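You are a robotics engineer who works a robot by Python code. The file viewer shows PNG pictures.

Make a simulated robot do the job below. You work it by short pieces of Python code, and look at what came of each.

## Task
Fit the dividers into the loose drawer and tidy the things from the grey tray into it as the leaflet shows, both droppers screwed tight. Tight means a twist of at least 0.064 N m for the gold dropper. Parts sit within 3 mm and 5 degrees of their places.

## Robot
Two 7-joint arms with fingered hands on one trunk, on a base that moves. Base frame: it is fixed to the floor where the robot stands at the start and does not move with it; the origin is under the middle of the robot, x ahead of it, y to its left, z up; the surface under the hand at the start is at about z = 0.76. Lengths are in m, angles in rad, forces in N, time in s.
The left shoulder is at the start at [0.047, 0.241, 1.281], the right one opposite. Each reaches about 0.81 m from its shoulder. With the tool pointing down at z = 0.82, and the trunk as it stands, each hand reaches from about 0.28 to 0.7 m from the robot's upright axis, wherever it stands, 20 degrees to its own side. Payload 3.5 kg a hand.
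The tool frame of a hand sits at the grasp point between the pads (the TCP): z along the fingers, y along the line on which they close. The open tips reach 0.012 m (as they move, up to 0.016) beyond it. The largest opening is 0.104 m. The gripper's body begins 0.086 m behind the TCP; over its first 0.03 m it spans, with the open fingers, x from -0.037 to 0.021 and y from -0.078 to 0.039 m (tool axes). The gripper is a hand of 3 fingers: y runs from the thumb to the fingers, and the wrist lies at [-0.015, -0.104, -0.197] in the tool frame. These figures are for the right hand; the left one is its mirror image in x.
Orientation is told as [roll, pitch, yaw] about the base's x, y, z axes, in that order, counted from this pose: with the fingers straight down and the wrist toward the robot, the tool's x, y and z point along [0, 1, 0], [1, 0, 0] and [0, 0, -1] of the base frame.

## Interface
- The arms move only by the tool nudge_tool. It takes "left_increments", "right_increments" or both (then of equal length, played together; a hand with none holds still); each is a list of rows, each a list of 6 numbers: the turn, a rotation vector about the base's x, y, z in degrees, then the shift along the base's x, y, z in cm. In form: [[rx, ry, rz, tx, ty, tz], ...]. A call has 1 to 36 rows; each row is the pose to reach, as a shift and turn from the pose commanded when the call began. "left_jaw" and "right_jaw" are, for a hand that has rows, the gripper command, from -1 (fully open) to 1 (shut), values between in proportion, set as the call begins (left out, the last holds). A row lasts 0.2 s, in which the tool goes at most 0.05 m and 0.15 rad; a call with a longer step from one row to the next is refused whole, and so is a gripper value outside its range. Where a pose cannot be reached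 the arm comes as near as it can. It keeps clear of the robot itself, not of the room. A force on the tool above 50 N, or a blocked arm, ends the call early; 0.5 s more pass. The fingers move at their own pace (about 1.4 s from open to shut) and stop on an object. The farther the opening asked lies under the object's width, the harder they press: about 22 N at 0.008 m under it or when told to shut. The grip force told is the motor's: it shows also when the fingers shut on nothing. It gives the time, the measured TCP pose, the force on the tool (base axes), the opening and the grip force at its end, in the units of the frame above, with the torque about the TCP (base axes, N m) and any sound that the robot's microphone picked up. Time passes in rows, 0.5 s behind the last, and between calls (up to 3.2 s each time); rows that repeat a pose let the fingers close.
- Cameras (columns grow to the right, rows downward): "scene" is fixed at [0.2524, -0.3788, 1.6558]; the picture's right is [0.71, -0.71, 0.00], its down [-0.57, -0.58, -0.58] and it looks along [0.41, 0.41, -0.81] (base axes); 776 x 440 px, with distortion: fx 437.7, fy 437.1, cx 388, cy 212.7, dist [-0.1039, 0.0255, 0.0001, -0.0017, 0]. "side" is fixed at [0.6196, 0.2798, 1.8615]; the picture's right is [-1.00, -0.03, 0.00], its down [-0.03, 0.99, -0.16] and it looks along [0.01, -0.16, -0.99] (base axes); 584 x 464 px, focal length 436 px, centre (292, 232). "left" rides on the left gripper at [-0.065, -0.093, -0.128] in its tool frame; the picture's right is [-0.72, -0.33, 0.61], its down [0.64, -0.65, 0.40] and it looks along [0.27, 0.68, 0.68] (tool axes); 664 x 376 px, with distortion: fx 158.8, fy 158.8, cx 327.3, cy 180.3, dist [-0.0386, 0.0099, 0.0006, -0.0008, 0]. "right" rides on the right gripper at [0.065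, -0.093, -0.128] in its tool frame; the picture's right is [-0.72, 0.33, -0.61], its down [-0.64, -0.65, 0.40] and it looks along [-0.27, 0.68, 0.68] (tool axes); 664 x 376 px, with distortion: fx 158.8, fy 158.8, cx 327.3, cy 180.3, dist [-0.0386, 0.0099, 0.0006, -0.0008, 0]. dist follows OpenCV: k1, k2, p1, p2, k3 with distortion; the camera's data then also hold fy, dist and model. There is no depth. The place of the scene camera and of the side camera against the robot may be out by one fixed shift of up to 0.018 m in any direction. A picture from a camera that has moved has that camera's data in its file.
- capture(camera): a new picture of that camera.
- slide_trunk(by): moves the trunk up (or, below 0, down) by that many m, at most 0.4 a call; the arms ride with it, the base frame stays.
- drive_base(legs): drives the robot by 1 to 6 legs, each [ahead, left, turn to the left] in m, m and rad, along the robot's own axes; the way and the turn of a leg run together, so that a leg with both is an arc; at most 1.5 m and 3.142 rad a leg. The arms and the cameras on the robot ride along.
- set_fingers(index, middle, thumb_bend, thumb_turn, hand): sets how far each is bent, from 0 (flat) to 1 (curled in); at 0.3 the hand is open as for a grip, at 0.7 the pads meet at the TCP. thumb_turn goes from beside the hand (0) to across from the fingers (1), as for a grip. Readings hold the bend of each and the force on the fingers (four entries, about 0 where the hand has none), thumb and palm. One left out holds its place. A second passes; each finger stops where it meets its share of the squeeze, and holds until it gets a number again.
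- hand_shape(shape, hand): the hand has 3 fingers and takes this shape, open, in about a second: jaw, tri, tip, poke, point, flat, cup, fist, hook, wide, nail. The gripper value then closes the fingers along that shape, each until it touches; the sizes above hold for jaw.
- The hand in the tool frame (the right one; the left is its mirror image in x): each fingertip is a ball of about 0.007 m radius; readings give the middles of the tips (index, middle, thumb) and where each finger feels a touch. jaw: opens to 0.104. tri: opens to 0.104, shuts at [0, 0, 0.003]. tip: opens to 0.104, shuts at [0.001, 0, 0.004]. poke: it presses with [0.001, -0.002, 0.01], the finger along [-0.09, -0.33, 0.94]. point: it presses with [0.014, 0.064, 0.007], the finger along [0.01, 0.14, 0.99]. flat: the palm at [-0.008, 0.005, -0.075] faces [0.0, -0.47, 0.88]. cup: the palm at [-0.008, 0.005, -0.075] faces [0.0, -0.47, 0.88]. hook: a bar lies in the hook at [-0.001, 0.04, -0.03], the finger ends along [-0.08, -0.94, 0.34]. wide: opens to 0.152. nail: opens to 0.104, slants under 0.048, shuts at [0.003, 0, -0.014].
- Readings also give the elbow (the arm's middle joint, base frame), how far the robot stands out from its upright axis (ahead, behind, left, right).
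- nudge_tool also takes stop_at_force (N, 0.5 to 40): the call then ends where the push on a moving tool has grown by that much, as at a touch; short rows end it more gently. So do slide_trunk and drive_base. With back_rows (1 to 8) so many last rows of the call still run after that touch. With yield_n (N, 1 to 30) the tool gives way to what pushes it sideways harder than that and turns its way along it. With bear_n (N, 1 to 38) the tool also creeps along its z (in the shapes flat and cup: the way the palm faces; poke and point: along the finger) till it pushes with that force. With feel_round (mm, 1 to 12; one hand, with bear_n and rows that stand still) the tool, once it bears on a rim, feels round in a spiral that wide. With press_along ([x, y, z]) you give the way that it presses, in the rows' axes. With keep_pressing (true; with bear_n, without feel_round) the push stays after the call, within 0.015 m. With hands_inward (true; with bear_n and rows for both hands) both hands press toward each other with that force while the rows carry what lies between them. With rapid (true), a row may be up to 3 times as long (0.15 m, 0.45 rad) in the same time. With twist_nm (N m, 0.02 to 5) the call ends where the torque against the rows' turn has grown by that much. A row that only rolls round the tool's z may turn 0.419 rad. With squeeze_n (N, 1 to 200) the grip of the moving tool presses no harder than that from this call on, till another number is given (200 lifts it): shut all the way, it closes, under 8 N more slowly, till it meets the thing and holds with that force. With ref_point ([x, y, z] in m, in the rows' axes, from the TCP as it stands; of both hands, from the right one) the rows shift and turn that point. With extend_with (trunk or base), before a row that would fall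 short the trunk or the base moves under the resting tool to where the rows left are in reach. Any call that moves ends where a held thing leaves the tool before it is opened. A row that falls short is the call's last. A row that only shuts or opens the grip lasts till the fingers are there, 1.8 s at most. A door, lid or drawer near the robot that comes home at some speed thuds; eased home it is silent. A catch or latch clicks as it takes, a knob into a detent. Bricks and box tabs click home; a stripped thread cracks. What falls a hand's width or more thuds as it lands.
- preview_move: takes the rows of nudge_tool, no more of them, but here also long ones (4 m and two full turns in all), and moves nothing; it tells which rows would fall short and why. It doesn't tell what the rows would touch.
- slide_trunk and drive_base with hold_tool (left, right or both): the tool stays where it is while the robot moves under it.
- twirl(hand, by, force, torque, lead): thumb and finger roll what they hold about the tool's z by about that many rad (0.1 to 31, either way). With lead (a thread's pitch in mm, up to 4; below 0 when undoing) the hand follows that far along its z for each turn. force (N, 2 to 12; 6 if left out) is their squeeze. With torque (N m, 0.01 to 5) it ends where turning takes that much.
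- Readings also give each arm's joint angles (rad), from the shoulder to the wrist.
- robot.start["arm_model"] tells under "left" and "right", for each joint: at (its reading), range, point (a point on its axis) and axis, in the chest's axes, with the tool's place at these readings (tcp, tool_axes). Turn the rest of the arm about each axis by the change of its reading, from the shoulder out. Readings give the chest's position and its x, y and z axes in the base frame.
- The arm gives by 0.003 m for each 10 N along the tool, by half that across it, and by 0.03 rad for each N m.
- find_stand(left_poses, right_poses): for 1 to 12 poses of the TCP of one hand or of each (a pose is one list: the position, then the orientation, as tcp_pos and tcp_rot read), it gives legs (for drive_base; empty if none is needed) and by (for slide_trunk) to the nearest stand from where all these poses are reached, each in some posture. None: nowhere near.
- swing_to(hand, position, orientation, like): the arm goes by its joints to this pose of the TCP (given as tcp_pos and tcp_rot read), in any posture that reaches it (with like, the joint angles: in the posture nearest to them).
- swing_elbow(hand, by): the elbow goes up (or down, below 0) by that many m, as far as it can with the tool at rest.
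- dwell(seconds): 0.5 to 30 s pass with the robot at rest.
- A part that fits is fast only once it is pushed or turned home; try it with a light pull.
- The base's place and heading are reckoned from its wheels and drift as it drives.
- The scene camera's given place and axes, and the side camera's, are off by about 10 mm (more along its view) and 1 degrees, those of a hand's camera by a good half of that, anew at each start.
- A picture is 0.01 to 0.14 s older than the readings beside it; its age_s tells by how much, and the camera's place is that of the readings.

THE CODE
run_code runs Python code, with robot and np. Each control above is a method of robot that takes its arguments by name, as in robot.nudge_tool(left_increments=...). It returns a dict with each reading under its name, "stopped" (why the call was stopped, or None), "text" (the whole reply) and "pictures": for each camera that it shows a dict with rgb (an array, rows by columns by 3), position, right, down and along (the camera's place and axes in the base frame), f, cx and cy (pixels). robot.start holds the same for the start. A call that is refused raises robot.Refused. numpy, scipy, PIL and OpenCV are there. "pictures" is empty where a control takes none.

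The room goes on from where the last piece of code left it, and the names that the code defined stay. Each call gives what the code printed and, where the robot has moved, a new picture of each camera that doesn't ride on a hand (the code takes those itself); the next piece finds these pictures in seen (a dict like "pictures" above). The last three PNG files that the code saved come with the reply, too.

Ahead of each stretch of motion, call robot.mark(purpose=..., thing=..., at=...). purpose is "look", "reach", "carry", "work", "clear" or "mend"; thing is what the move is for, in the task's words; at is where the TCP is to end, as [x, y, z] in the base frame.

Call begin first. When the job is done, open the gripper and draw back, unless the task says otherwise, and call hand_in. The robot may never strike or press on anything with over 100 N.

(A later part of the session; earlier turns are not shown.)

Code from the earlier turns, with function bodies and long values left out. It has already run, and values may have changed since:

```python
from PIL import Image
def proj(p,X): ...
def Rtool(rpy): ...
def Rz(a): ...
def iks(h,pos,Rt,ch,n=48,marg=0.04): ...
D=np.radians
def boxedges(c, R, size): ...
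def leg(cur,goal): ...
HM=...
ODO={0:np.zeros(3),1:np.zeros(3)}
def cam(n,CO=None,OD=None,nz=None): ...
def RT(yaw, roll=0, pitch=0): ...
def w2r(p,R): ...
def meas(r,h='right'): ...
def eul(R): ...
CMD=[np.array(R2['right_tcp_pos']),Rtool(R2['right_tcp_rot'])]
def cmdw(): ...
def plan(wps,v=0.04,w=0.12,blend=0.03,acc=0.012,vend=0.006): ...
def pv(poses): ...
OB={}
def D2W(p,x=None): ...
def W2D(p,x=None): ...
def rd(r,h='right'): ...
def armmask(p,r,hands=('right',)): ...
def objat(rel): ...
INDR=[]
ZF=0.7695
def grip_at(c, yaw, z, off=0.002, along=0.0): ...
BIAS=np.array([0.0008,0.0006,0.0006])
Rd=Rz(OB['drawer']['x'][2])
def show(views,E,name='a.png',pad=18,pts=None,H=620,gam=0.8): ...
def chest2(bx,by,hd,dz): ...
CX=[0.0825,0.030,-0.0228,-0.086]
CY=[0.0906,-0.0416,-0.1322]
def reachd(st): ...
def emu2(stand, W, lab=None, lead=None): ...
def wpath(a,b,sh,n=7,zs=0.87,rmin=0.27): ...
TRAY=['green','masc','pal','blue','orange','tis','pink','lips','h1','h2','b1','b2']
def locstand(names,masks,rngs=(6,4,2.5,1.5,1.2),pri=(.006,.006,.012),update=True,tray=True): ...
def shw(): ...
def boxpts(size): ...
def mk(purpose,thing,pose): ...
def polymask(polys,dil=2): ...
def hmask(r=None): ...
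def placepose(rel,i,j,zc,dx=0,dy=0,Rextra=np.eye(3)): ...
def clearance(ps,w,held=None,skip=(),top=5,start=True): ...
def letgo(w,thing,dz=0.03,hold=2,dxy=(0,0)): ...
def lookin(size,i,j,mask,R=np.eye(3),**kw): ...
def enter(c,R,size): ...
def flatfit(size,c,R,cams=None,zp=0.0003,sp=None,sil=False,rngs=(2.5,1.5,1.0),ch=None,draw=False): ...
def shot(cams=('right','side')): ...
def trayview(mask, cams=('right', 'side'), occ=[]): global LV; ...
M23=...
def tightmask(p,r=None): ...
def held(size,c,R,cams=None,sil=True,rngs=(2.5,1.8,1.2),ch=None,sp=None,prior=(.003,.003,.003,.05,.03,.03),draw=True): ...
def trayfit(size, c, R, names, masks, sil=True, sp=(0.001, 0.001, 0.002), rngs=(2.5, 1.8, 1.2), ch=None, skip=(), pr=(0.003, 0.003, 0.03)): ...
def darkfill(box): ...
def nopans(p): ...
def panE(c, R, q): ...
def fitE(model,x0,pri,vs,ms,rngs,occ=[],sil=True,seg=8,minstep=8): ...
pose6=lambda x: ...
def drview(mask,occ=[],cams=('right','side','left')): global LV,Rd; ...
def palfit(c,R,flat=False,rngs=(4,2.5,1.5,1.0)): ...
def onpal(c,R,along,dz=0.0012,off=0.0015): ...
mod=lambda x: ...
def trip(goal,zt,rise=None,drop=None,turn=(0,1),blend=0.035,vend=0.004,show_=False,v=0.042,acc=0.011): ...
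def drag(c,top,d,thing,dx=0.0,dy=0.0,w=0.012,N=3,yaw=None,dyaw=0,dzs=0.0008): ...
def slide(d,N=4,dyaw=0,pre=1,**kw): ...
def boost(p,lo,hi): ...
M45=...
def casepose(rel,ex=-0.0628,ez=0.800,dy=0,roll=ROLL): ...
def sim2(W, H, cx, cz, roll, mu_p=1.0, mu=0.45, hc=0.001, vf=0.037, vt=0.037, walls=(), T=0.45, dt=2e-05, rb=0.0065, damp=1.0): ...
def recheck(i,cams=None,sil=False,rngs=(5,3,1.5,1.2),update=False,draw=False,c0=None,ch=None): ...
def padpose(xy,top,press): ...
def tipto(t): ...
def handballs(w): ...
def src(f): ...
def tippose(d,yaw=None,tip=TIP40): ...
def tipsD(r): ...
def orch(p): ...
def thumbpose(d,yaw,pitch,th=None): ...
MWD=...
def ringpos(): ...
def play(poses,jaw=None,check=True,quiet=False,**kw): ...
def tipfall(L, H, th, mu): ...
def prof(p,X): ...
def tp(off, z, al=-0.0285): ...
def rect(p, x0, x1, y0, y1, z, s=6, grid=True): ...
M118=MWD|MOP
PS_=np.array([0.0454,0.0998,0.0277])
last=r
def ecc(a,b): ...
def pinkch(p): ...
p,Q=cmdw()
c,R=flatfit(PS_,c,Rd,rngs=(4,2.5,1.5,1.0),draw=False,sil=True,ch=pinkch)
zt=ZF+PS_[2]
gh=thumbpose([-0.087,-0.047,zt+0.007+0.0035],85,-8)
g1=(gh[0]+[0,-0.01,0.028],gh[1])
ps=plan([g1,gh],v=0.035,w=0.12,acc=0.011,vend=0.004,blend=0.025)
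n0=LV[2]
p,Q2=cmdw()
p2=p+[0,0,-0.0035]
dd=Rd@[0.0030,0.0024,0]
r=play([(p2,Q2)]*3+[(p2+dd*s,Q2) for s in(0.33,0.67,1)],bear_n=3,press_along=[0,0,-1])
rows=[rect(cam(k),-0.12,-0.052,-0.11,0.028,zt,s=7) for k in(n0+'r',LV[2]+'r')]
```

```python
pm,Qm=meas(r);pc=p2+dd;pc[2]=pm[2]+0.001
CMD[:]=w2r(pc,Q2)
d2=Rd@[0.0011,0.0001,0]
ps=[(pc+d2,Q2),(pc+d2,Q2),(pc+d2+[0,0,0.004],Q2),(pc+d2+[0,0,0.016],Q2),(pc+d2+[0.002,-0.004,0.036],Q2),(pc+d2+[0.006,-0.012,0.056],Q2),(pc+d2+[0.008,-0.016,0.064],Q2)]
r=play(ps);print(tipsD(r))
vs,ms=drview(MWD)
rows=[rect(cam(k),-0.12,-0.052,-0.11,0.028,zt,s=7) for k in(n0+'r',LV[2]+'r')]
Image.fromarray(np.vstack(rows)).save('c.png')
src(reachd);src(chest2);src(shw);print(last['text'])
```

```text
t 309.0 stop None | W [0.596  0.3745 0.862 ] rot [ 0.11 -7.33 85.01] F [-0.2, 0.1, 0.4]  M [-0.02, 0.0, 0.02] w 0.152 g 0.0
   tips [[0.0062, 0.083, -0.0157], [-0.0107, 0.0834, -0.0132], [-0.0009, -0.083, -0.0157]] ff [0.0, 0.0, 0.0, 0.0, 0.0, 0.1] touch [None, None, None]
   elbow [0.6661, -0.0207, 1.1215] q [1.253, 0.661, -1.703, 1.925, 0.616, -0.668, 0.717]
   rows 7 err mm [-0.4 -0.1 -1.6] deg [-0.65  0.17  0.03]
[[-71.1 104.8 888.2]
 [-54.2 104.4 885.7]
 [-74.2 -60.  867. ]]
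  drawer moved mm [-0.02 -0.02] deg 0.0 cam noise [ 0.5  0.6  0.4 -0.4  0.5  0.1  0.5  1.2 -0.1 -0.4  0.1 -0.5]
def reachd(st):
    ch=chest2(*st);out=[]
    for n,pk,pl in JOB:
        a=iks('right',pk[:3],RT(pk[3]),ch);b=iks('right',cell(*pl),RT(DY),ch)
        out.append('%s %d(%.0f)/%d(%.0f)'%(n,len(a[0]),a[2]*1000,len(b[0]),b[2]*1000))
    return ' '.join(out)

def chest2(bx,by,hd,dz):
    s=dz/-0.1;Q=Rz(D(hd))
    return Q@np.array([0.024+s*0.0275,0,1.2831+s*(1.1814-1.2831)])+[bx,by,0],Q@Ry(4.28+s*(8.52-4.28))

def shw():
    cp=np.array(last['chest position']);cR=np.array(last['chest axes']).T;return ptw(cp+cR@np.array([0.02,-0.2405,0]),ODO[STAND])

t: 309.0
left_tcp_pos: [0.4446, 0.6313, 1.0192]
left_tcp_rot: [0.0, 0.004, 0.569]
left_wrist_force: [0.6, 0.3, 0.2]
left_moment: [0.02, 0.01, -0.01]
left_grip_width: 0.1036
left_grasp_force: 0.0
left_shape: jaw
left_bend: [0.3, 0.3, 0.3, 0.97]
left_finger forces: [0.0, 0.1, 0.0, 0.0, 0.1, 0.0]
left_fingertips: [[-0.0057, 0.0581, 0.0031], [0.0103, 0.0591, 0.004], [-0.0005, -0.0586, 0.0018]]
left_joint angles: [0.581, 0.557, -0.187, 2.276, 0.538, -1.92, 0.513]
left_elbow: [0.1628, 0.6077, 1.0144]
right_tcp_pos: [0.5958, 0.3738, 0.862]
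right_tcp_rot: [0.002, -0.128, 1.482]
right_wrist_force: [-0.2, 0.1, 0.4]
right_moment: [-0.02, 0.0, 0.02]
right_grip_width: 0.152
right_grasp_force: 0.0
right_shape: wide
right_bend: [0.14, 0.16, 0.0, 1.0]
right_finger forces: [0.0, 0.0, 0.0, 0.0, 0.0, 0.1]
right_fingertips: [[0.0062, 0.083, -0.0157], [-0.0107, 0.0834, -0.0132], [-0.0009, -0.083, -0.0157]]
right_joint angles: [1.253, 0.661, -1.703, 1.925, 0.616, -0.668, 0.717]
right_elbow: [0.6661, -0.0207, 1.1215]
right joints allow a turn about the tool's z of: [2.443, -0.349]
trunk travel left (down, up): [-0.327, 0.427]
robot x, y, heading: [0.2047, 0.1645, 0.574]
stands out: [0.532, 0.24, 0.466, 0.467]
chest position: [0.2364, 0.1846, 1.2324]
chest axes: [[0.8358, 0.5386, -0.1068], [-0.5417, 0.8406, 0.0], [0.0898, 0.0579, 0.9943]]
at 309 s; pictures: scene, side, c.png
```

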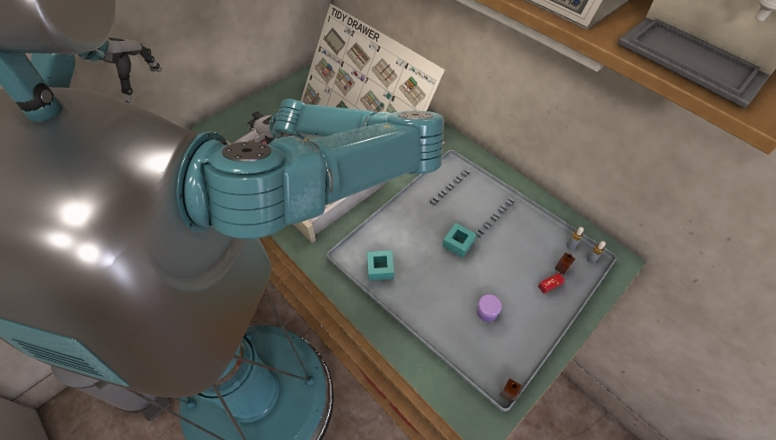

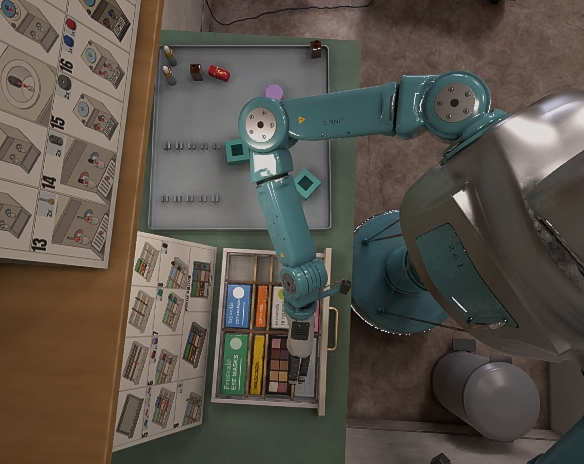

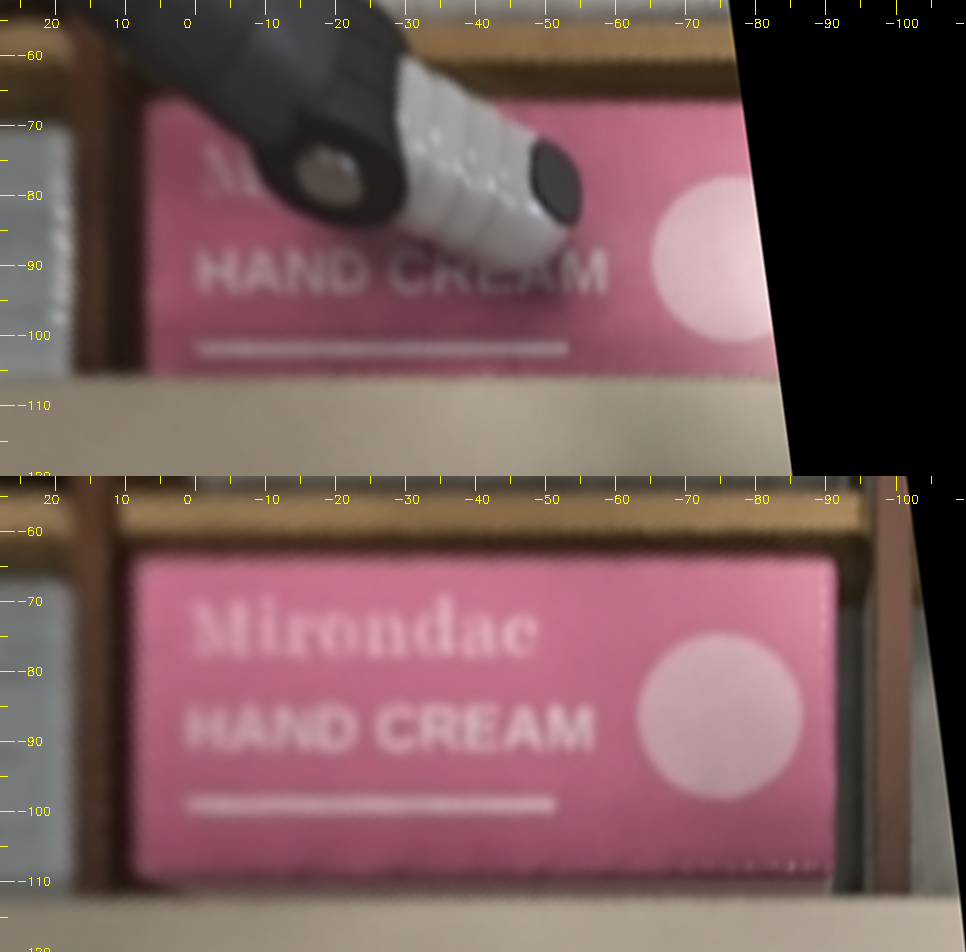

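```python
INDR[12]=(np.array([-0.0862,-0.0415,ZF+PS_[2]/2]),np.eye(3),PS_)
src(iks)
def cw(i,z,dy=0,dx=0): return D2W(np.array([CX[i]+dx,CY[2]+dy,z]))
NEED=[('lips',(0.8295,-0.2987,0.785),71),('lipsU',(0.8295,-0.2987,0.83),71),('lipsP',cw(1,0.81),-1.5),('jar',(0.68,-0.237,0.80),45),('jarP',cw(3,0.81),46),
('h1',(0.766,-0.062,0.795),100),('h1P',cw(0,0.81,0.021),88.5),('h2',(0.5946,-0.0014,0.795),49),('h2P',cw(2,0.81),-1.5),('h2Pb',cw(2,0.81,0.021),88.5),
('b1',(0.8863,-0.2941,0.805),3),('b1b',(0.8863,-0.2941,0.805),93),('b2',(0.5765,-0.371,0.805),6),('b2b',(0.5765,-0.371,0.805),96),
('d1',(0.952,-0.28,0.88),0),('d2',(0.954,-0.336,0.88),0),('d2b',(0.954,-0.336,0.88),-25),('d2l',(0.954,-0.336,0.82),-25),('dP',cw(0,0.88),45),('nud',cw(1,0.795,0.083),85)]
for st in[(0.2046,0.1644,32.9,-0.045),(0.208,0.06,28,-0.045),(0.208,0.035,22,-0.045),(0.208,0.035,22,-0.1),(0.208,0.05,32.9,-0.045),(0.208,0.02,32.9,-0.045)]:
    ch=chest2(*st);o=[]
    for n_,p_,y_ in NEED:
        a=iks('right',np.array(p_),RT(y_),ch);o.append('%s %d(%.0f)'%(n_,len(a[0]),a[2]*1000))
    print(st,' '.join(o))
```

```text
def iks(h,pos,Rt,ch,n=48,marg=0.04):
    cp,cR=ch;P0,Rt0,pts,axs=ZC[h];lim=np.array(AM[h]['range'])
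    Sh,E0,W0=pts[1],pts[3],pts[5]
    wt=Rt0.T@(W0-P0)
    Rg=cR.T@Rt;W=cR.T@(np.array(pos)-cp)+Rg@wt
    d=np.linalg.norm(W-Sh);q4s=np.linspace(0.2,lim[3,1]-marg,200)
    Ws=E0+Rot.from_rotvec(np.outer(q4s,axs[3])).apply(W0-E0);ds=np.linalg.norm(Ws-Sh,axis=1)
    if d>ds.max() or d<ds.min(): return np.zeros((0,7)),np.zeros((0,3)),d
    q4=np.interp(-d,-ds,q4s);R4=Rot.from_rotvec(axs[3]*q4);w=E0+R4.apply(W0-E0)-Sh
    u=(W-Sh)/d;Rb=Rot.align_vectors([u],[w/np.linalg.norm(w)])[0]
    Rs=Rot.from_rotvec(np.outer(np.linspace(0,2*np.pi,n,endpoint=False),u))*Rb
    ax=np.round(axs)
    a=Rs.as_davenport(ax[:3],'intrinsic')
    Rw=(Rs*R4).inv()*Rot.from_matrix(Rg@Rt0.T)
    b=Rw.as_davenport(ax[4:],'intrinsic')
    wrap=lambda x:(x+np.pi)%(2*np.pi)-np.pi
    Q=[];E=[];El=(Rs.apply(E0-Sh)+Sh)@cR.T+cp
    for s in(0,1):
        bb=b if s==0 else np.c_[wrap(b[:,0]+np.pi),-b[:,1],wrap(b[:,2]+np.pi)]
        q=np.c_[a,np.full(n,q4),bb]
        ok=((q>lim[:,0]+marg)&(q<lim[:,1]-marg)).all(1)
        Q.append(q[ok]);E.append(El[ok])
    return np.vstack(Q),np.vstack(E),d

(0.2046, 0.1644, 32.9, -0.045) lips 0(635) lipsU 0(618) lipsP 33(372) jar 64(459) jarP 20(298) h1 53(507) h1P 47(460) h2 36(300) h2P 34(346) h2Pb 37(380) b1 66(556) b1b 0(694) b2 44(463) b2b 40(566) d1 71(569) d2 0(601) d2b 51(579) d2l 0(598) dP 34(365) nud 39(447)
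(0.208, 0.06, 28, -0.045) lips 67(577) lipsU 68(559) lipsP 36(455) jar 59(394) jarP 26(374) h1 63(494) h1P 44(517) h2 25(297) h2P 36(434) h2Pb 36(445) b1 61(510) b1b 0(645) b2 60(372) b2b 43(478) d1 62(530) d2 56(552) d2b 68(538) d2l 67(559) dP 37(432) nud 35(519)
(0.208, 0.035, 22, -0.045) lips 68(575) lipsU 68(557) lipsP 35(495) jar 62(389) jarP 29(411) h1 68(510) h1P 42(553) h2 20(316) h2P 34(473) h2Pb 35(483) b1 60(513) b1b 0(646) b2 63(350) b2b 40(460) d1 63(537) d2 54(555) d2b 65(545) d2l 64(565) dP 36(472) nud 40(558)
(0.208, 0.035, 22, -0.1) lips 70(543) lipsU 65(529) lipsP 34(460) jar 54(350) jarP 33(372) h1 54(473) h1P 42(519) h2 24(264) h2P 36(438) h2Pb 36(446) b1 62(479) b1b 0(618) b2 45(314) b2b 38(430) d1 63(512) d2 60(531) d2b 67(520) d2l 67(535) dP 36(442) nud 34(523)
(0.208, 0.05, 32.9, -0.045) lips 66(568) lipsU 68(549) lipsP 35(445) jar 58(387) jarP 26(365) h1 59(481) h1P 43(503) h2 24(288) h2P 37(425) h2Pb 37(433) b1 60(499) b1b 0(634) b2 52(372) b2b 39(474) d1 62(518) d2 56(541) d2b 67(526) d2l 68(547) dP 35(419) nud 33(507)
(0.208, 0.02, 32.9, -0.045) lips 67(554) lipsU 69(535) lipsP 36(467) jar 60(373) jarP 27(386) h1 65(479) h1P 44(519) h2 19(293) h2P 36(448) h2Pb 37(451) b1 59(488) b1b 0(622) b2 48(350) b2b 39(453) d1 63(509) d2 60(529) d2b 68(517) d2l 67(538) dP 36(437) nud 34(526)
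at 309 s; pictures: none, as the robot has not moved
```

```python
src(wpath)
cur=(0.2047,0.1645,0.574)
pl=cam(LV[2]+'l')
for st in[(0.205,0.05,32.9,-0.045),(0.205,0.05,27,-0.045),(0.205,0.04,24,-0.045)]:
    dth=D(st[2])-cur[2];T=lambda x:Rz(dth)@(np.array(x)-[cur[0],cur[1],0])+[st[0],st[1],0]
    q=dict(pl);q['position']=T(pl['position'])
    for k in('right','down','along'): q[k]=Rz(dth)@np.array(pl[k])
    print(st,'left tcp',T(last['left_tcp_pos']).round(3),'cam',q['position'].round(3),proj(q,np.array([cw(i,0.8) for i in range(4)]+[cw(0,0.84)])).round(0).tolist())
    cp,cR=chest2(*st);sh=cp+cR@np.array([0.02,-0.2405,0])
    s0=tuple(T(cmdw()[0]))+(85+np.degrees(dth),)
    seqs={'lips':[s0,(0.8295,-0.2987,0.785,71),tuple(cw(1,0.81))+(-1.5,)],
     'jar':[tuple(cw(1,0.84))+(-1.5,),(0.68,-0.237,0.80,20),tuple(cw(3,0.81))+(46,)],
     'h2':[tuple(cw(3,0.85))+(46,),(0.5946,-0.0014,0.795,49),tuple(cw(2,0.81))+(-1.5,)],
     'h1':[tuple(cw(2,0.85))+(-1.5,),(0.766,-0.062,0.795,100),tuple(cw(0,0.81,0.021))+(88.5,)],
     'b2':[tuple(cw(0,0.85))+(88.5,),(0.5765,-0.371,0.805,96),tuple(cw(0,0.812))+(88.5,)],
     'b1':[tuple(cw(0,0.85))+(88.5,),(0.8863,-0.2941,0.805,3),tuple(cw(2,0.812))+(-1.5,)],
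     'd':[tuple(cw(2,0.87))+(0,),(0.954,-0.336,0.82,0),tuple(cw(0,0.83))+(60,)]}
    for n_,(a,b,c_) in seqs.items():
        W=[(np.array(a[:3]),RT(a[3]))]+wpath(a,b,sh)+[(np.array(b[:3]),RT(b[3])),(np.array([b[0],b[1],0.87]),RT(b[3]))]+wpath(b,c_,sh)+[(np.array(c_[:3]),RT(c_[3]))]
        print('   ',n_,len(W),emu2(st,W)[:200])
```

```text
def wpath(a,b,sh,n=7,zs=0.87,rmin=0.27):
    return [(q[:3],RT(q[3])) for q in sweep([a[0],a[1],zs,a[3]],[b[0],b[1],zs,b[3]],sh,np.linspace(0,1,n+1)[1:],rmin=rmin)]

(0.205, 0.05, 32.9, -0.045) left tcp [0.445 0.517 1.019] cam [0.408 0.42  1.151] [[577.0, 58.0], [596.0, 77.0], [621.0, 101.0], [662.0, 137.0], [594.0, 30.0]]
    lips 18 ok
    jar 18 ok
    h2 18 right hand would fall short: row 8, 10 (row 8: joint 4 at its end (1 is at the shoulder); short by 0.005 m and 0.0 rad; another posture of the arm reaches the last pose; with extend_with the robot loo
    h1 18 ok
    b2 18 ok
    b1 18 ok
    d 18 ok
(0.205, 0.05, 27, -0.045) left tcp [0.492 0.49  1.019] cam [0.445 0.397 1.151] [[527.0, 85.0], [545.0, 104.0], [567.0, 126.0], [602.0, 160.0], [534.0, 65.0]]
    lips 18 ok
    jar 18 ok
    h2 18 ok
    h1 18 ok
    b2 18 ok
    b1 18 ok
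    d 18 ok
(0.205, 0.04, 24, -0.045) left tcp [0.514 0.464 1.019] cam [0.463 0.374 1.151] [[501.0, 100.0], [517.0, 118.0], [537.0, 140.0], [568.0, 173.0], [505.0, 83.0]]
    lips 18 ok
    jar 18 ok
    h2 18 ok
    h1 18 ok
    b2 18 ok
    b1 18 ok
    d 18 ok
at 309 s; pictures: scene, side
```

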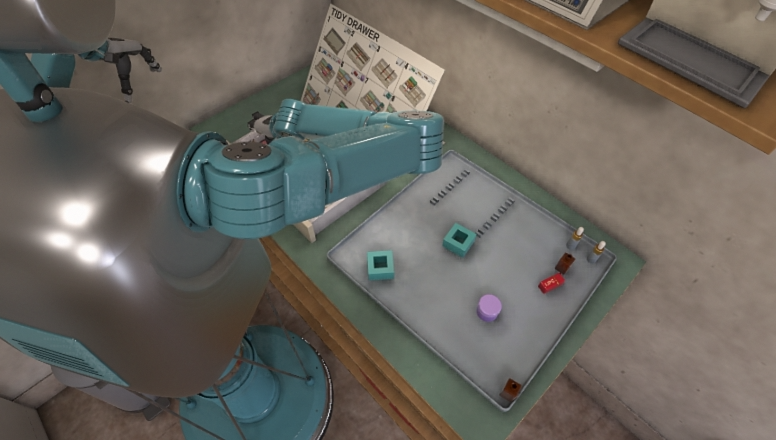

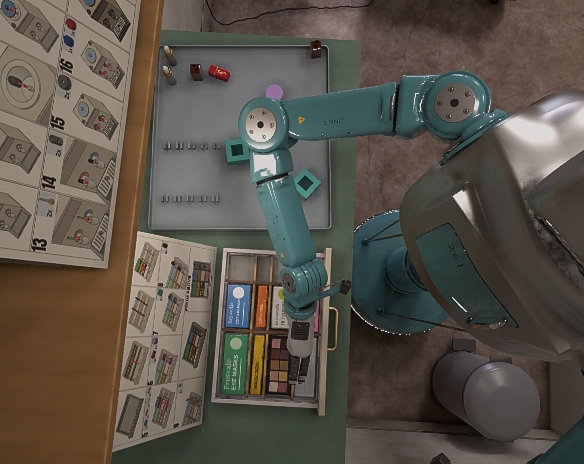

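```python
goal3=(0.205,0.05,D(27));lg=leg(np.array(cur),np.array(goal3));print(lg)
dth=goal3[2]-cur[2];pe=Rz(dth)@(np.array(last['right_tcp_pos'])-[cur[0],cur[1],0])+[goal3[0],goal3[1],0];print(pe)
robot.mark(purpose='reach',thing='red lipstick',at=[0.83,-0.299,0.785])
r=robot.drive_base(legs=[lg]);last=r
ODO[3]=ODO[2].copy();STAND=3
CMD[:]=[np.array(r['right_tcp_pos'])-BIAS,Rtool(r['right_tcp_rot'])]
rd(r);print(r['robot x, y, heading'],ODO)
n=shot(('right','left','side','scene'))
x=locstand([n+'r',n+'l'],[MWD,HM['left']|armmask(cam(n+'l'),last)])
a=[np.array(Image.fromarray(np.asarray(cam(n+k)['rgb'],np.uint8)).resize((1328,752),Image.LANCZOS)) for k in 'rl']
Image.fromarray(np.vstack(a)).save('b.png')
```

```text
[-0.056917948454178746, -0.0994094068314384, -0.10276110196153099]
[0.6155 0.2181 0.862 ]
t 310.5 stop None | W [0.6155 0.2182 0.8613] rot [ 0.17 -7.28 79.11] F [-0.7, 0.2, -0.5]  M [0.0, 0.01, 0.01] w 0.152 g 0.1
   tips [[0.0062, 0.083, -0.0157], [-0.0107, 0.0834, -0.0132], [-0.0009, -0.083, -0.0157]] ff [0.0, 0.1, 0.1, 0.0, 0.0, 0.1] touch [None, None, None]
   elbow [0.6445, -0.1797, 1.124] q [1.253, 0.661, -1.703, 1.927, 0.616, -0.668, 0.719]
[0.2065, 0.0517, 0.47] {0: array([-0.0031,  0.0007,  0.0021]), 1: array([0., 0., 0.]), 2: array([0.0007, 0.0009, 0.0018]), 3: array([0.0007, 0.0009, 0.0018])}
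odo [0.17 0.73 2.86] sd [0.63 0.65 1.17] nz [-1.2  0.5  0.7  0.2  0.  -1.1  0.4  1.  -0.9 -0.2 -0.  -0.7] [(212, 0.2), (437, 0.18)]
at 311 s; pictures: scene, side, b.png
```

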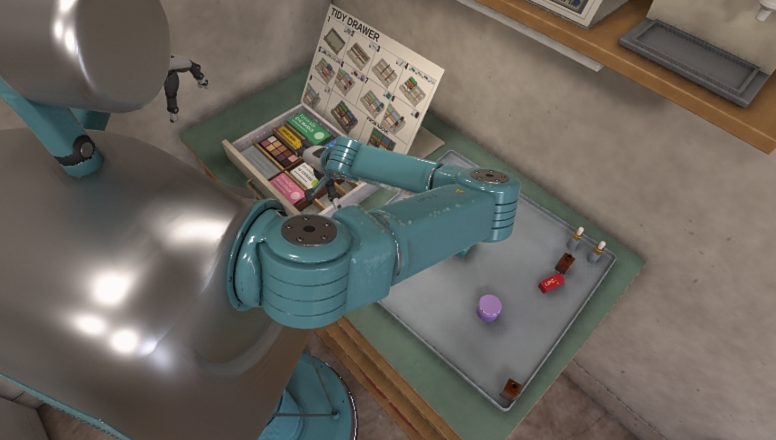

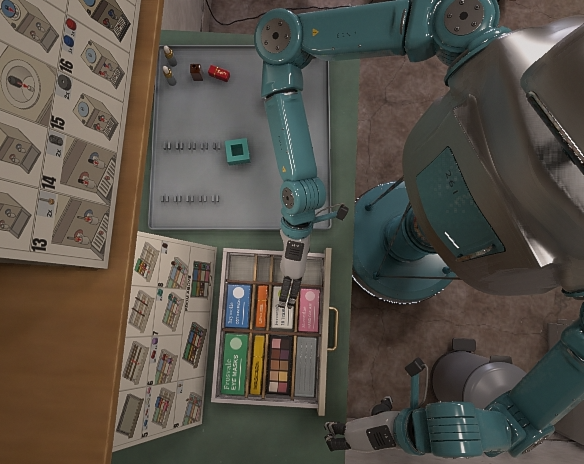

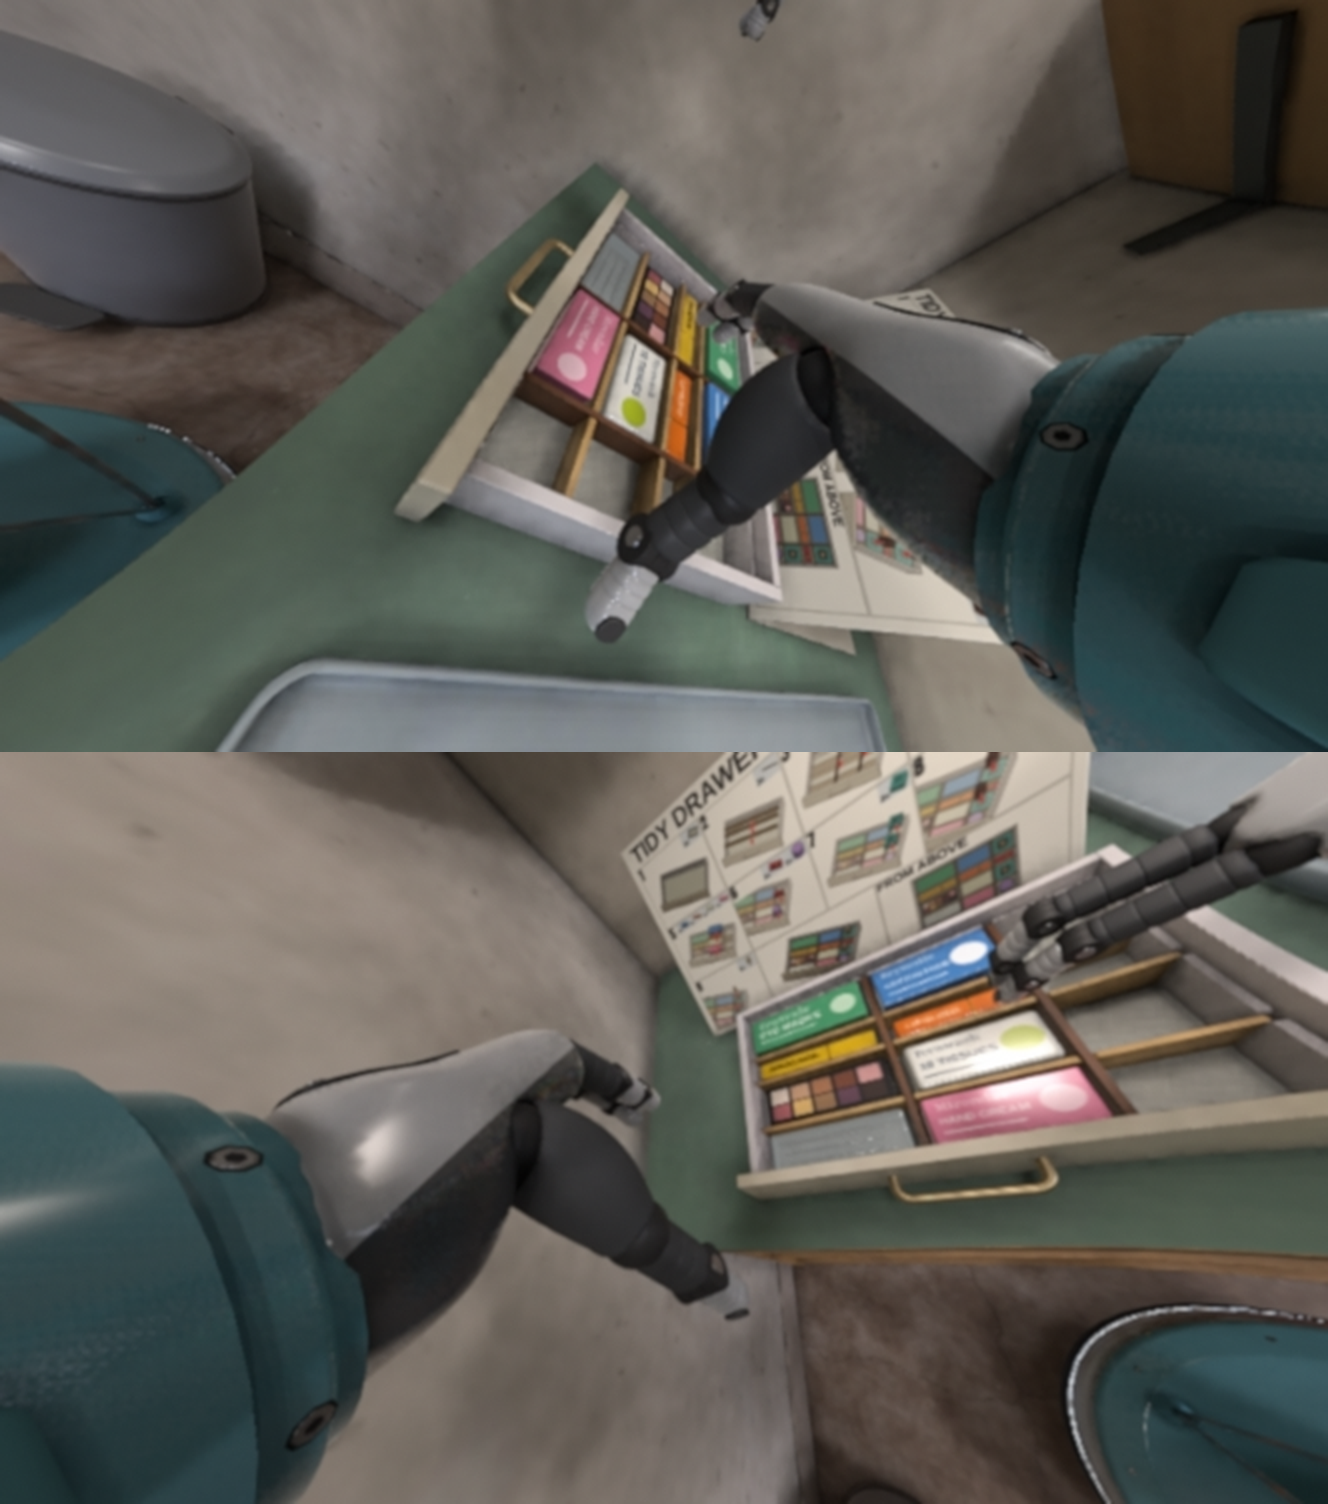

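```python
print(OB['lips']['x'])
g=grip_at((0.8295,-0.2987),71.2,0.816,off=0.001,along=0.0)
ps=trip(g,0.865,rise=0.8607,drop=0.85,show_=True)
clearance(ps[:4],0.104,top=3);clearance(ps,0.045,top=5)
g2=grip_at((0.8295,-0.2987),71.2,0.786,off=0.001);clearance([g,g2],0.042,start=False,top=6)
```

```text
[ 0.8295 -0.2987  1.2427  0.0218  0.0528  0.7668  0.7882]
  dmin 0.262 rows 18 xmax 0.83 every row is in reach
[[ 618.  208.  861.   79.]
 [ 626.  188.  863.   79.]
 [ 638.  159.  865.   78.]
 [ 654.  122.  867.   78.]
 [ 670.   85.  867.   77.]
 [ 685.   47.  867.   77.]
 [ 701.   10.  866.   76.]
 [ 716.  -27.  865.   75.]
 [ 732.  -64.  864.   75.]
 [ 748. -102.  864.   74.]
 [ 763. -139.  863.   74.]
 [ 779. -176.  862.   73.]
 [ 794. -213.  859.   73.]
 [ 810. -250.  855.   72.]
 [ 824. -283.  851.   71.]
 [ 830. -297.  834.   71.]
 [ 830. -298.  820.   71.]
 [ 830. -298.  816.   71.]]
  clearance [('hand/wall3', 30.2, 1), ('hand/wall7', 49.3, 1), ('hand/in2', 52.0, 1), ('hand/leaflet', 156.1, 4)]
  clearance [('hand/b1', 18.3, 18), ('hand/lips', 23.1, 18), ('hand/n1', 25.4, 18), ('hand/wall3', 28.1, 1), ('hand/tray', 36.0, 18), ('hand/leaflet', 152.5, 6)]
  clearance [('hand/tray', 6.0, 1), ('hand/lips', 9.0, 1), ('hand/b1', 17.4, 1), ('hand/n1', 25.2, 1), ('hand/d1', 74.8, 1), ('hand/d2', 91.7, 1)]
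at 311 s; pictures: scene, side
```

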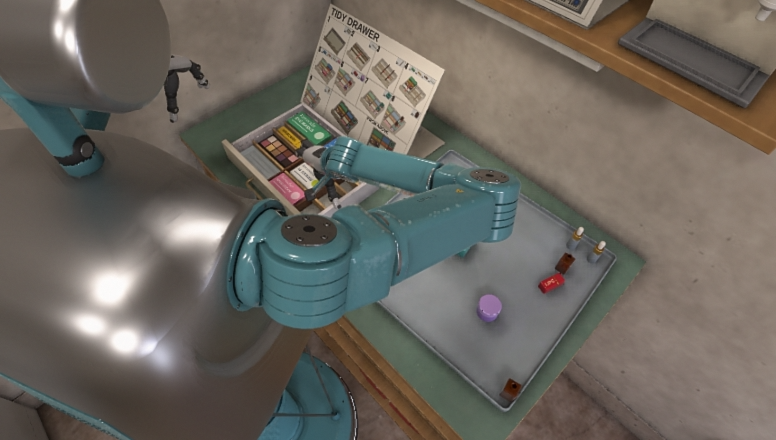

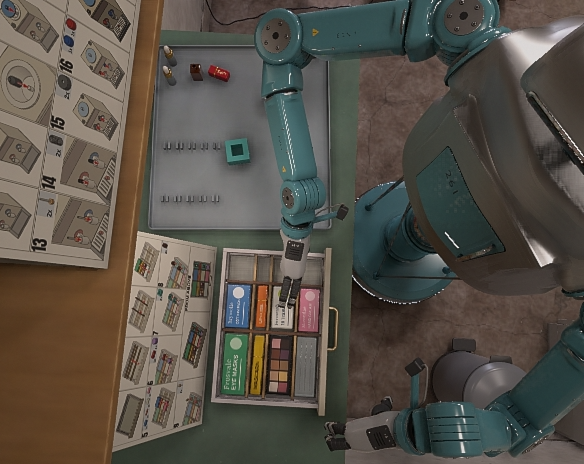

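```python
mk('reach','red lipstick',g2)
r=play(ps,jaw=0.042)
vs,ms=trayview(M45,cams=('right','side','scene'));n=LV[2]
LS=np.array([0.0218,0.0528,0.0212])
c,R,LS=trayfit(LS,(0.8295,-0.2987),Rz(1.2427),[n+'r'],{n+'r':M45},skip=('lips',))
show({'right':vs['right']},boxedges(c,R,LS))
Image.fromarray(np.asarray(vs['right']['rgb'],np.uint8)).resize((1328,752),Image.LANCZOS).save('b.png')
```

```text
t 314.5 stop None | W [ 0.8287 -0.2973  0.8164] rot [-0.17  0.   71.27] F [0.4, 0.8, -0.5]  M [-0.02, -0.01, 0.01] w 0.0428 g 0.1
   tips [[0.0053, 0.0279, 0.0043], [-0.0098, 0.0284, 0.0034], [-0.0001, -0.0288, 0.0031]] ff [0.0, 0.1, 0.0, 0.0, 0.0, 0.1] touch [None, None, None]
   elbow [0.5765, -0.3392, 1.1605] q [1.084, 1.248, -1.707, 0.745, 2.787, -1.005, -1.843]
   rows 18 err mm [-1.1  0.4  0.4] deg [-0.06 -0.16  0.07]
odo [-0.39  0.48  2.24] sd [0.57 0.55 0.85] nz [-2.1  1.2 -0.2 -0.7 -0.3 -0.4] [(91, 0.19)]
  c [ 830.1 -297.9  777.2] yaw 70.75 size [21.2 52.8 20.4] sd [ 0.7  0.5 20.6  0.8  1.   1.2] {'v110_r': (8, 0.61)}
at 315 s; pictures: scene, side, a.png, b.png
```

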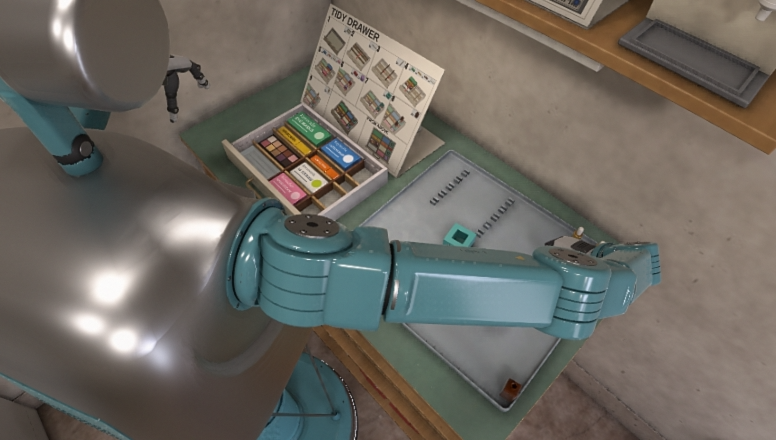

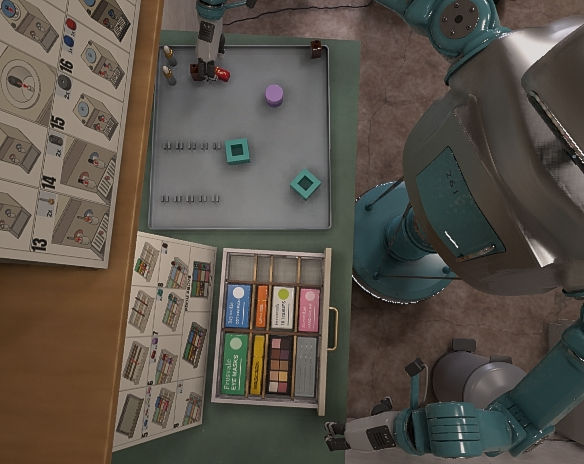

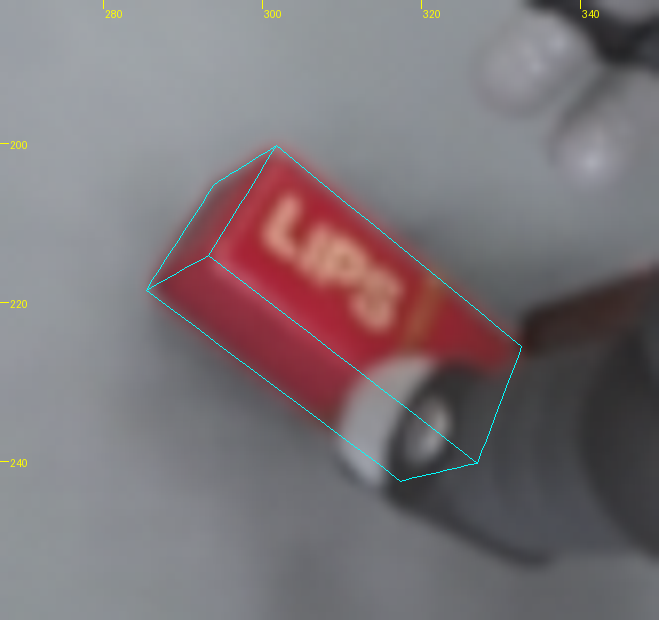

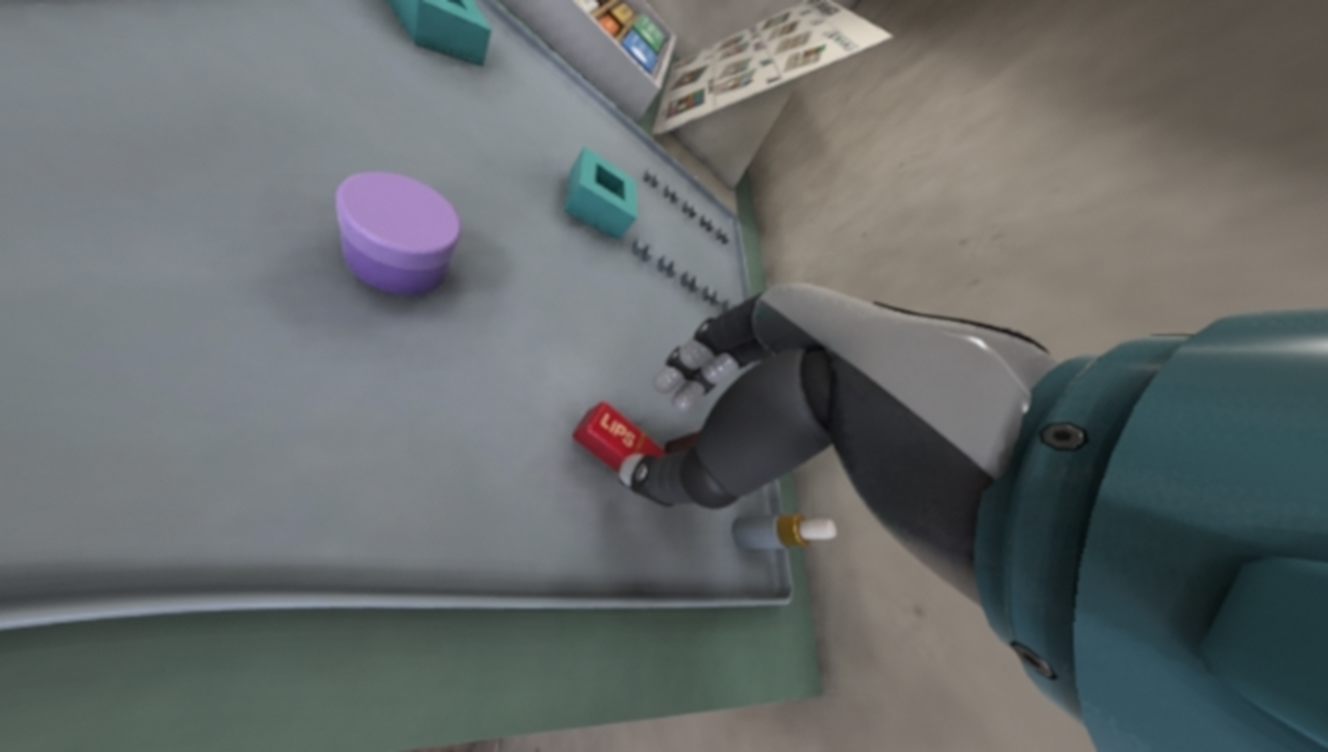

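```python
LS=np.array([0.0216,0.0528,0.0208]);c=np.array([0.8299,-0.2982,0.7774]);R=Rz(D(71.0))
g2=grip_at(c,71.0,0.7858,off=0.0,along=-0.0008)
r=play(plan([g2],v=0.02,acc=0.008,vend=0.004))
r=play([g2]*3,jaw=0.0,squeeze_n=10)
vs,ms=trayview(M23,cams=('right','side'));n=LV[2]
c,R,_=trayfit(LS,c,R,[n+'r',n+'side'],{n+'r':M23,n+'side':tightmask(vs['side'])},skip=('lips',),sp=(.0003,.0003,.0003))
show(vs,boxedges(c,R,LS))
pm,Qm=meas(r);rel=(Qm.T@(c-pm),Qm.T@R);print(rel[0])
TRAY.remove('lips')
goal=placepose(rel,1,2,0.822);goal=(goal[0],RT(eul(goal[1])[2]))
ps=trip(goal,0.858,rise=0.84,drop=0.85,show_=True,v=0.04,acc=0.01)
clearance(ps,0.02,held=(rel,LS),top=7)
```

```text
t 315.6 stop None | W [ 0.8324 -0.2969  0.7867] rot [-0.17  0.   71.15] F [0.8, -1.0, 0.6]  M [-0.02, 0.0, -0.03] w 0.0428 g 0.2
   tips [[0.0053, 0.0279, 0.0043], [-0.0098, 0.0284, 0.0034], [-0.0001, -0.0288, 0.0031]] ff [0.0, 0.0, 0.0, 0.0, 0.0, 0.1] touch [None, None, None]
   elbow [0.585, -0.3179, 1.13] q [0.949, 1.134, -1.573, 0.555, 2.786, -1.065, -1.902]
   rows 4 err mm [1.8 1.6 0.9] deg [-0.06 -0.16  0.15]
t 317.4 stop None | W [ 0.8323 -0.297   0.7868] rot [-0.17  0.   71.15] F [0.0, 0.7, -0.1] [0.09, -0.12, 0.25] M [0.04, 0.03, -0.02] w 0.0202 g 10.1
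   tips [[0.0062, 0.0157, 0.0038], [-0.0112, 0.0161, 0.0043], [-0.0005, -0.017, 0.0038]] ff [5.2, 3.1, 0.0, 0.0, 8.3, 0.1] touch [[0.0061, 0.0109, 0.003], [-0.011, 0.0105, 0.0035], [0.0001, -0.0125, 0.0026]]
   elbow [0.585, -0.3179, 1.13] q [0.951, 1.136, -1.573, 0.557, 2.784, -1.063, -1.902]
   rows 3 err mm [1.7 1.5 1. ] deg [-0.06 -0.16  0.15]
odo [-0.01  0.32  2.47] sd [0.57 0.57 0.88] nz [ 0.2  0.2 -0.5 -0.2 -0.5 -1.2] [(56, 0.28)]
  c [ 830.5 -297.1  777.4] yaw 70.62 size [21.6 52.8 20.8] sd [ 0.4  0.6 26.4  0.3  0.3  0.3] {'v111_r': (4, 0.34), 'v111_side': (1, 0.04)}
[ 0.0017 -0.0007  0.0094]
  dmin 0.262 rows 19 xmax 0.831 every row is in reach
[[ 831. -298.  795.   71.]
 [ 831. -298.  815.   71.]
 [ 828. -288.  840.   70.]
 [ 818. -252.  847.   64.]
 [ 808. -215.  852.   59.]
 [ 798. -178.  855.   54.]
 [ 788. -141.  856.   49.]
 [ 778. -104.  857.   44.]
 [ 768.  -67.  858.   39.]
 [ 758.  -30.  858.   33.]
 [ 748.    7.  859.   28.]
 [ 738.   44.  860.   23.]
 [ 728.   81.  860.   18.]
 [ 719.  118.  859.   13.]
 [ 709.  155.  856.    7.]
 [ 700.  186.  853.    3.]
 [ 694.  208.  847.   -0.]
 [ 693.  213.  835.   -1.]
 [ 693.  214.  831.   -1.]]
  clearance [('held/tray', 1.3, 1), ('held/wall3', 6.8, 18), ('hand/tray', 8.2, 1), ('held/wall7', 13.2, 19), ('hand/b1', 14.9, 1), ('held/in4', 16.2, 19), ('held/b1', 16.4, 1), ('hand/leaflet', 95.9, 15)]
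at 317 s; pictures: scene, side, a.png
```

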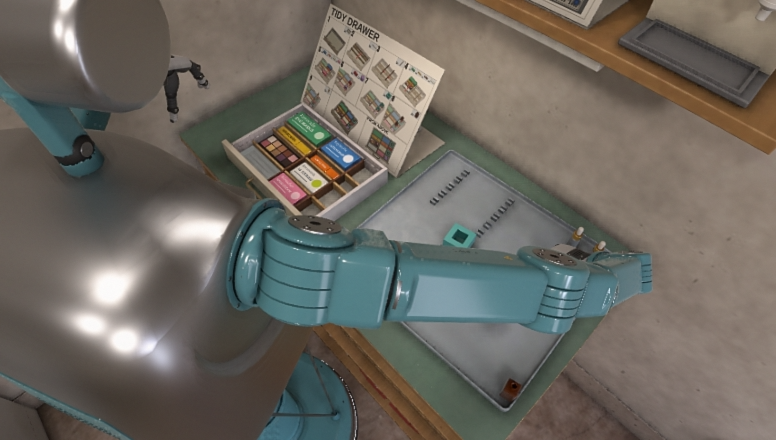

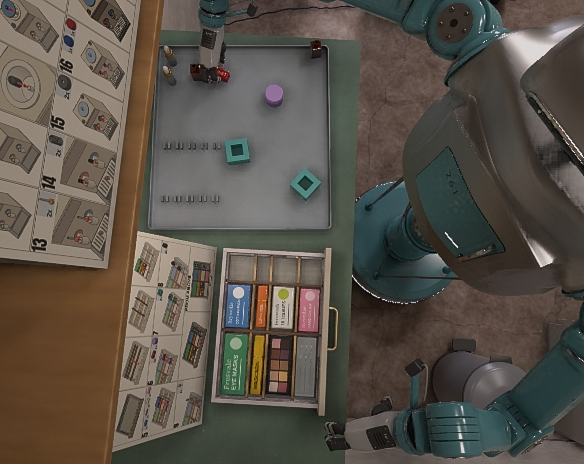

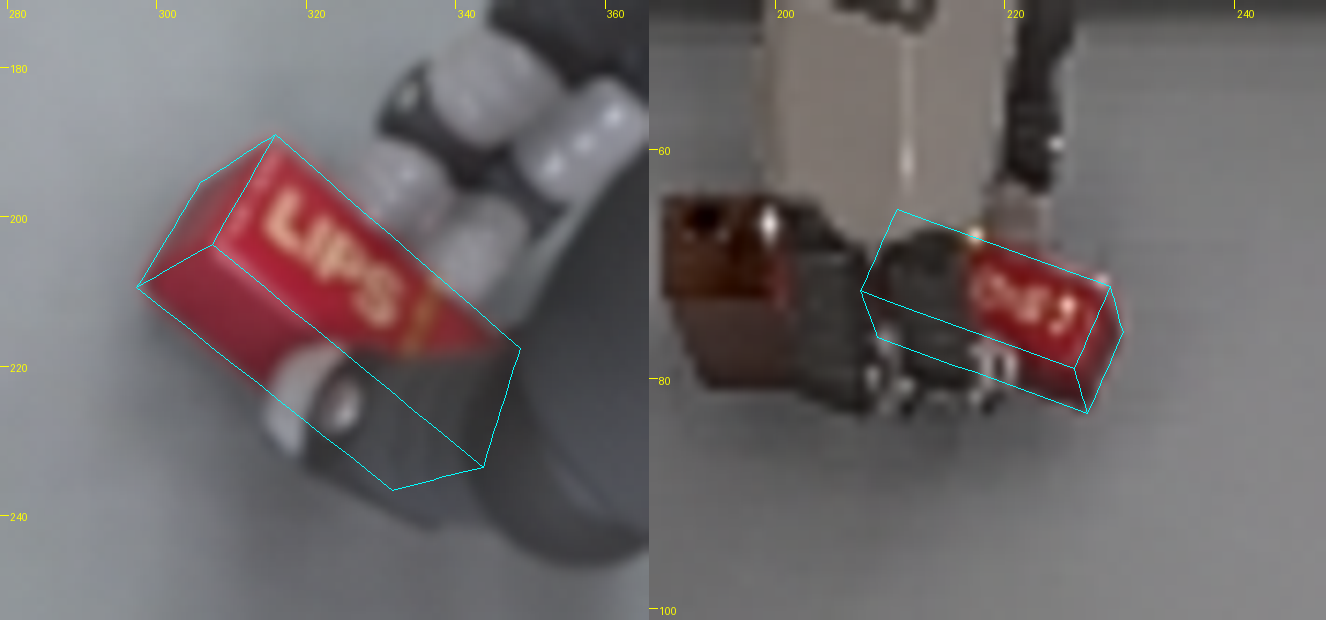

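```python
ps=trip(goal,0.862,rise=0.842,drop=0.859,v=0.04,acc=0.01)
clearance(ps,0.02,held=(rel,LS),top=4)
mk('carry','red lipstick',placepose(rel,1,2,0.8007))
r=play(ps)
vs,ms=drview(M23,occ=[objat(rel)+(LS,)])
def redch(p):
    q=dict(p);a=np.asarray(p['rgb'],float);g=np.clip((a[...,0]-a[...,1])*2,0,255);q['rgb']=np.stack([g,a[...,0],0.5*a.mean(2)],-1);return q
pm,Qm=meas(r)
c,R=held(LS,pm+Qm@rel[0],Qm@rel[1],sil=True,prior=(.002,.002,.001,.03,.03,.03),ch=redch)
```

```text
dmin 0.262 rows 19 xmax 0.831 every row is in reach
  clearance [('held/tray', 1.4, 1), ('hand/tray', 8.2, 1), ('held/wall3', 8.3, 18), ('held/wall7', 13.2, 19), ('hand/leaflet', 99.2, 14)]
t 321.5 stop None | W [0.6922 0.2146 0.8331] rot [ 0.06  0.23 -0.87] F [-0.1, 0.6, -0.3]  M [-0.04, -0.01, 0.01] w 0.0198 g 10.2
   tips [[0.0045, 0.0162, 0.004], [-0.011, 0.0163, 0.0033], [-0.0005, -0.017, 0.0038]] ff [5.1, 3.0, 0.1, 0.1, 8.0, 0.0] touch [[0.0065, 0.0103, 0.0043], [-0.0109, 0.0103, 0.003], [0.0006, -0.0117, 0.0026]]
   elbow [0.604, -0.0801, 1.0561] q [1.025, 0.276, -1.393, 1.564, 0.311, -1.642, 1.71]
   rows 19 err mm [-0.5  0.7  1.7] deg [0.06 0.23 0.03]
  drawer moved mm [0.   0.15] deg 0.01 cam noise [-1.4  1.1  0.2 -1.  -1.  -0.3  0.3  0.8 -0.6 -0.3  0.  -0.6]
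  fit {'right': (4, 0.37), 'side': (1, 0.12), 'left': (5, 0.07)} sd mm [0.8 0.4 0.9] deg [1.57 1.71 1.51]
  in drawer: c mm [  29.2 -131.4  823.6] tilt x,y / yaw [ 0.95  0.02 -0.69] [21.6 52.8 20.8]
at 322 s; pictures: scene, side, a.png
```

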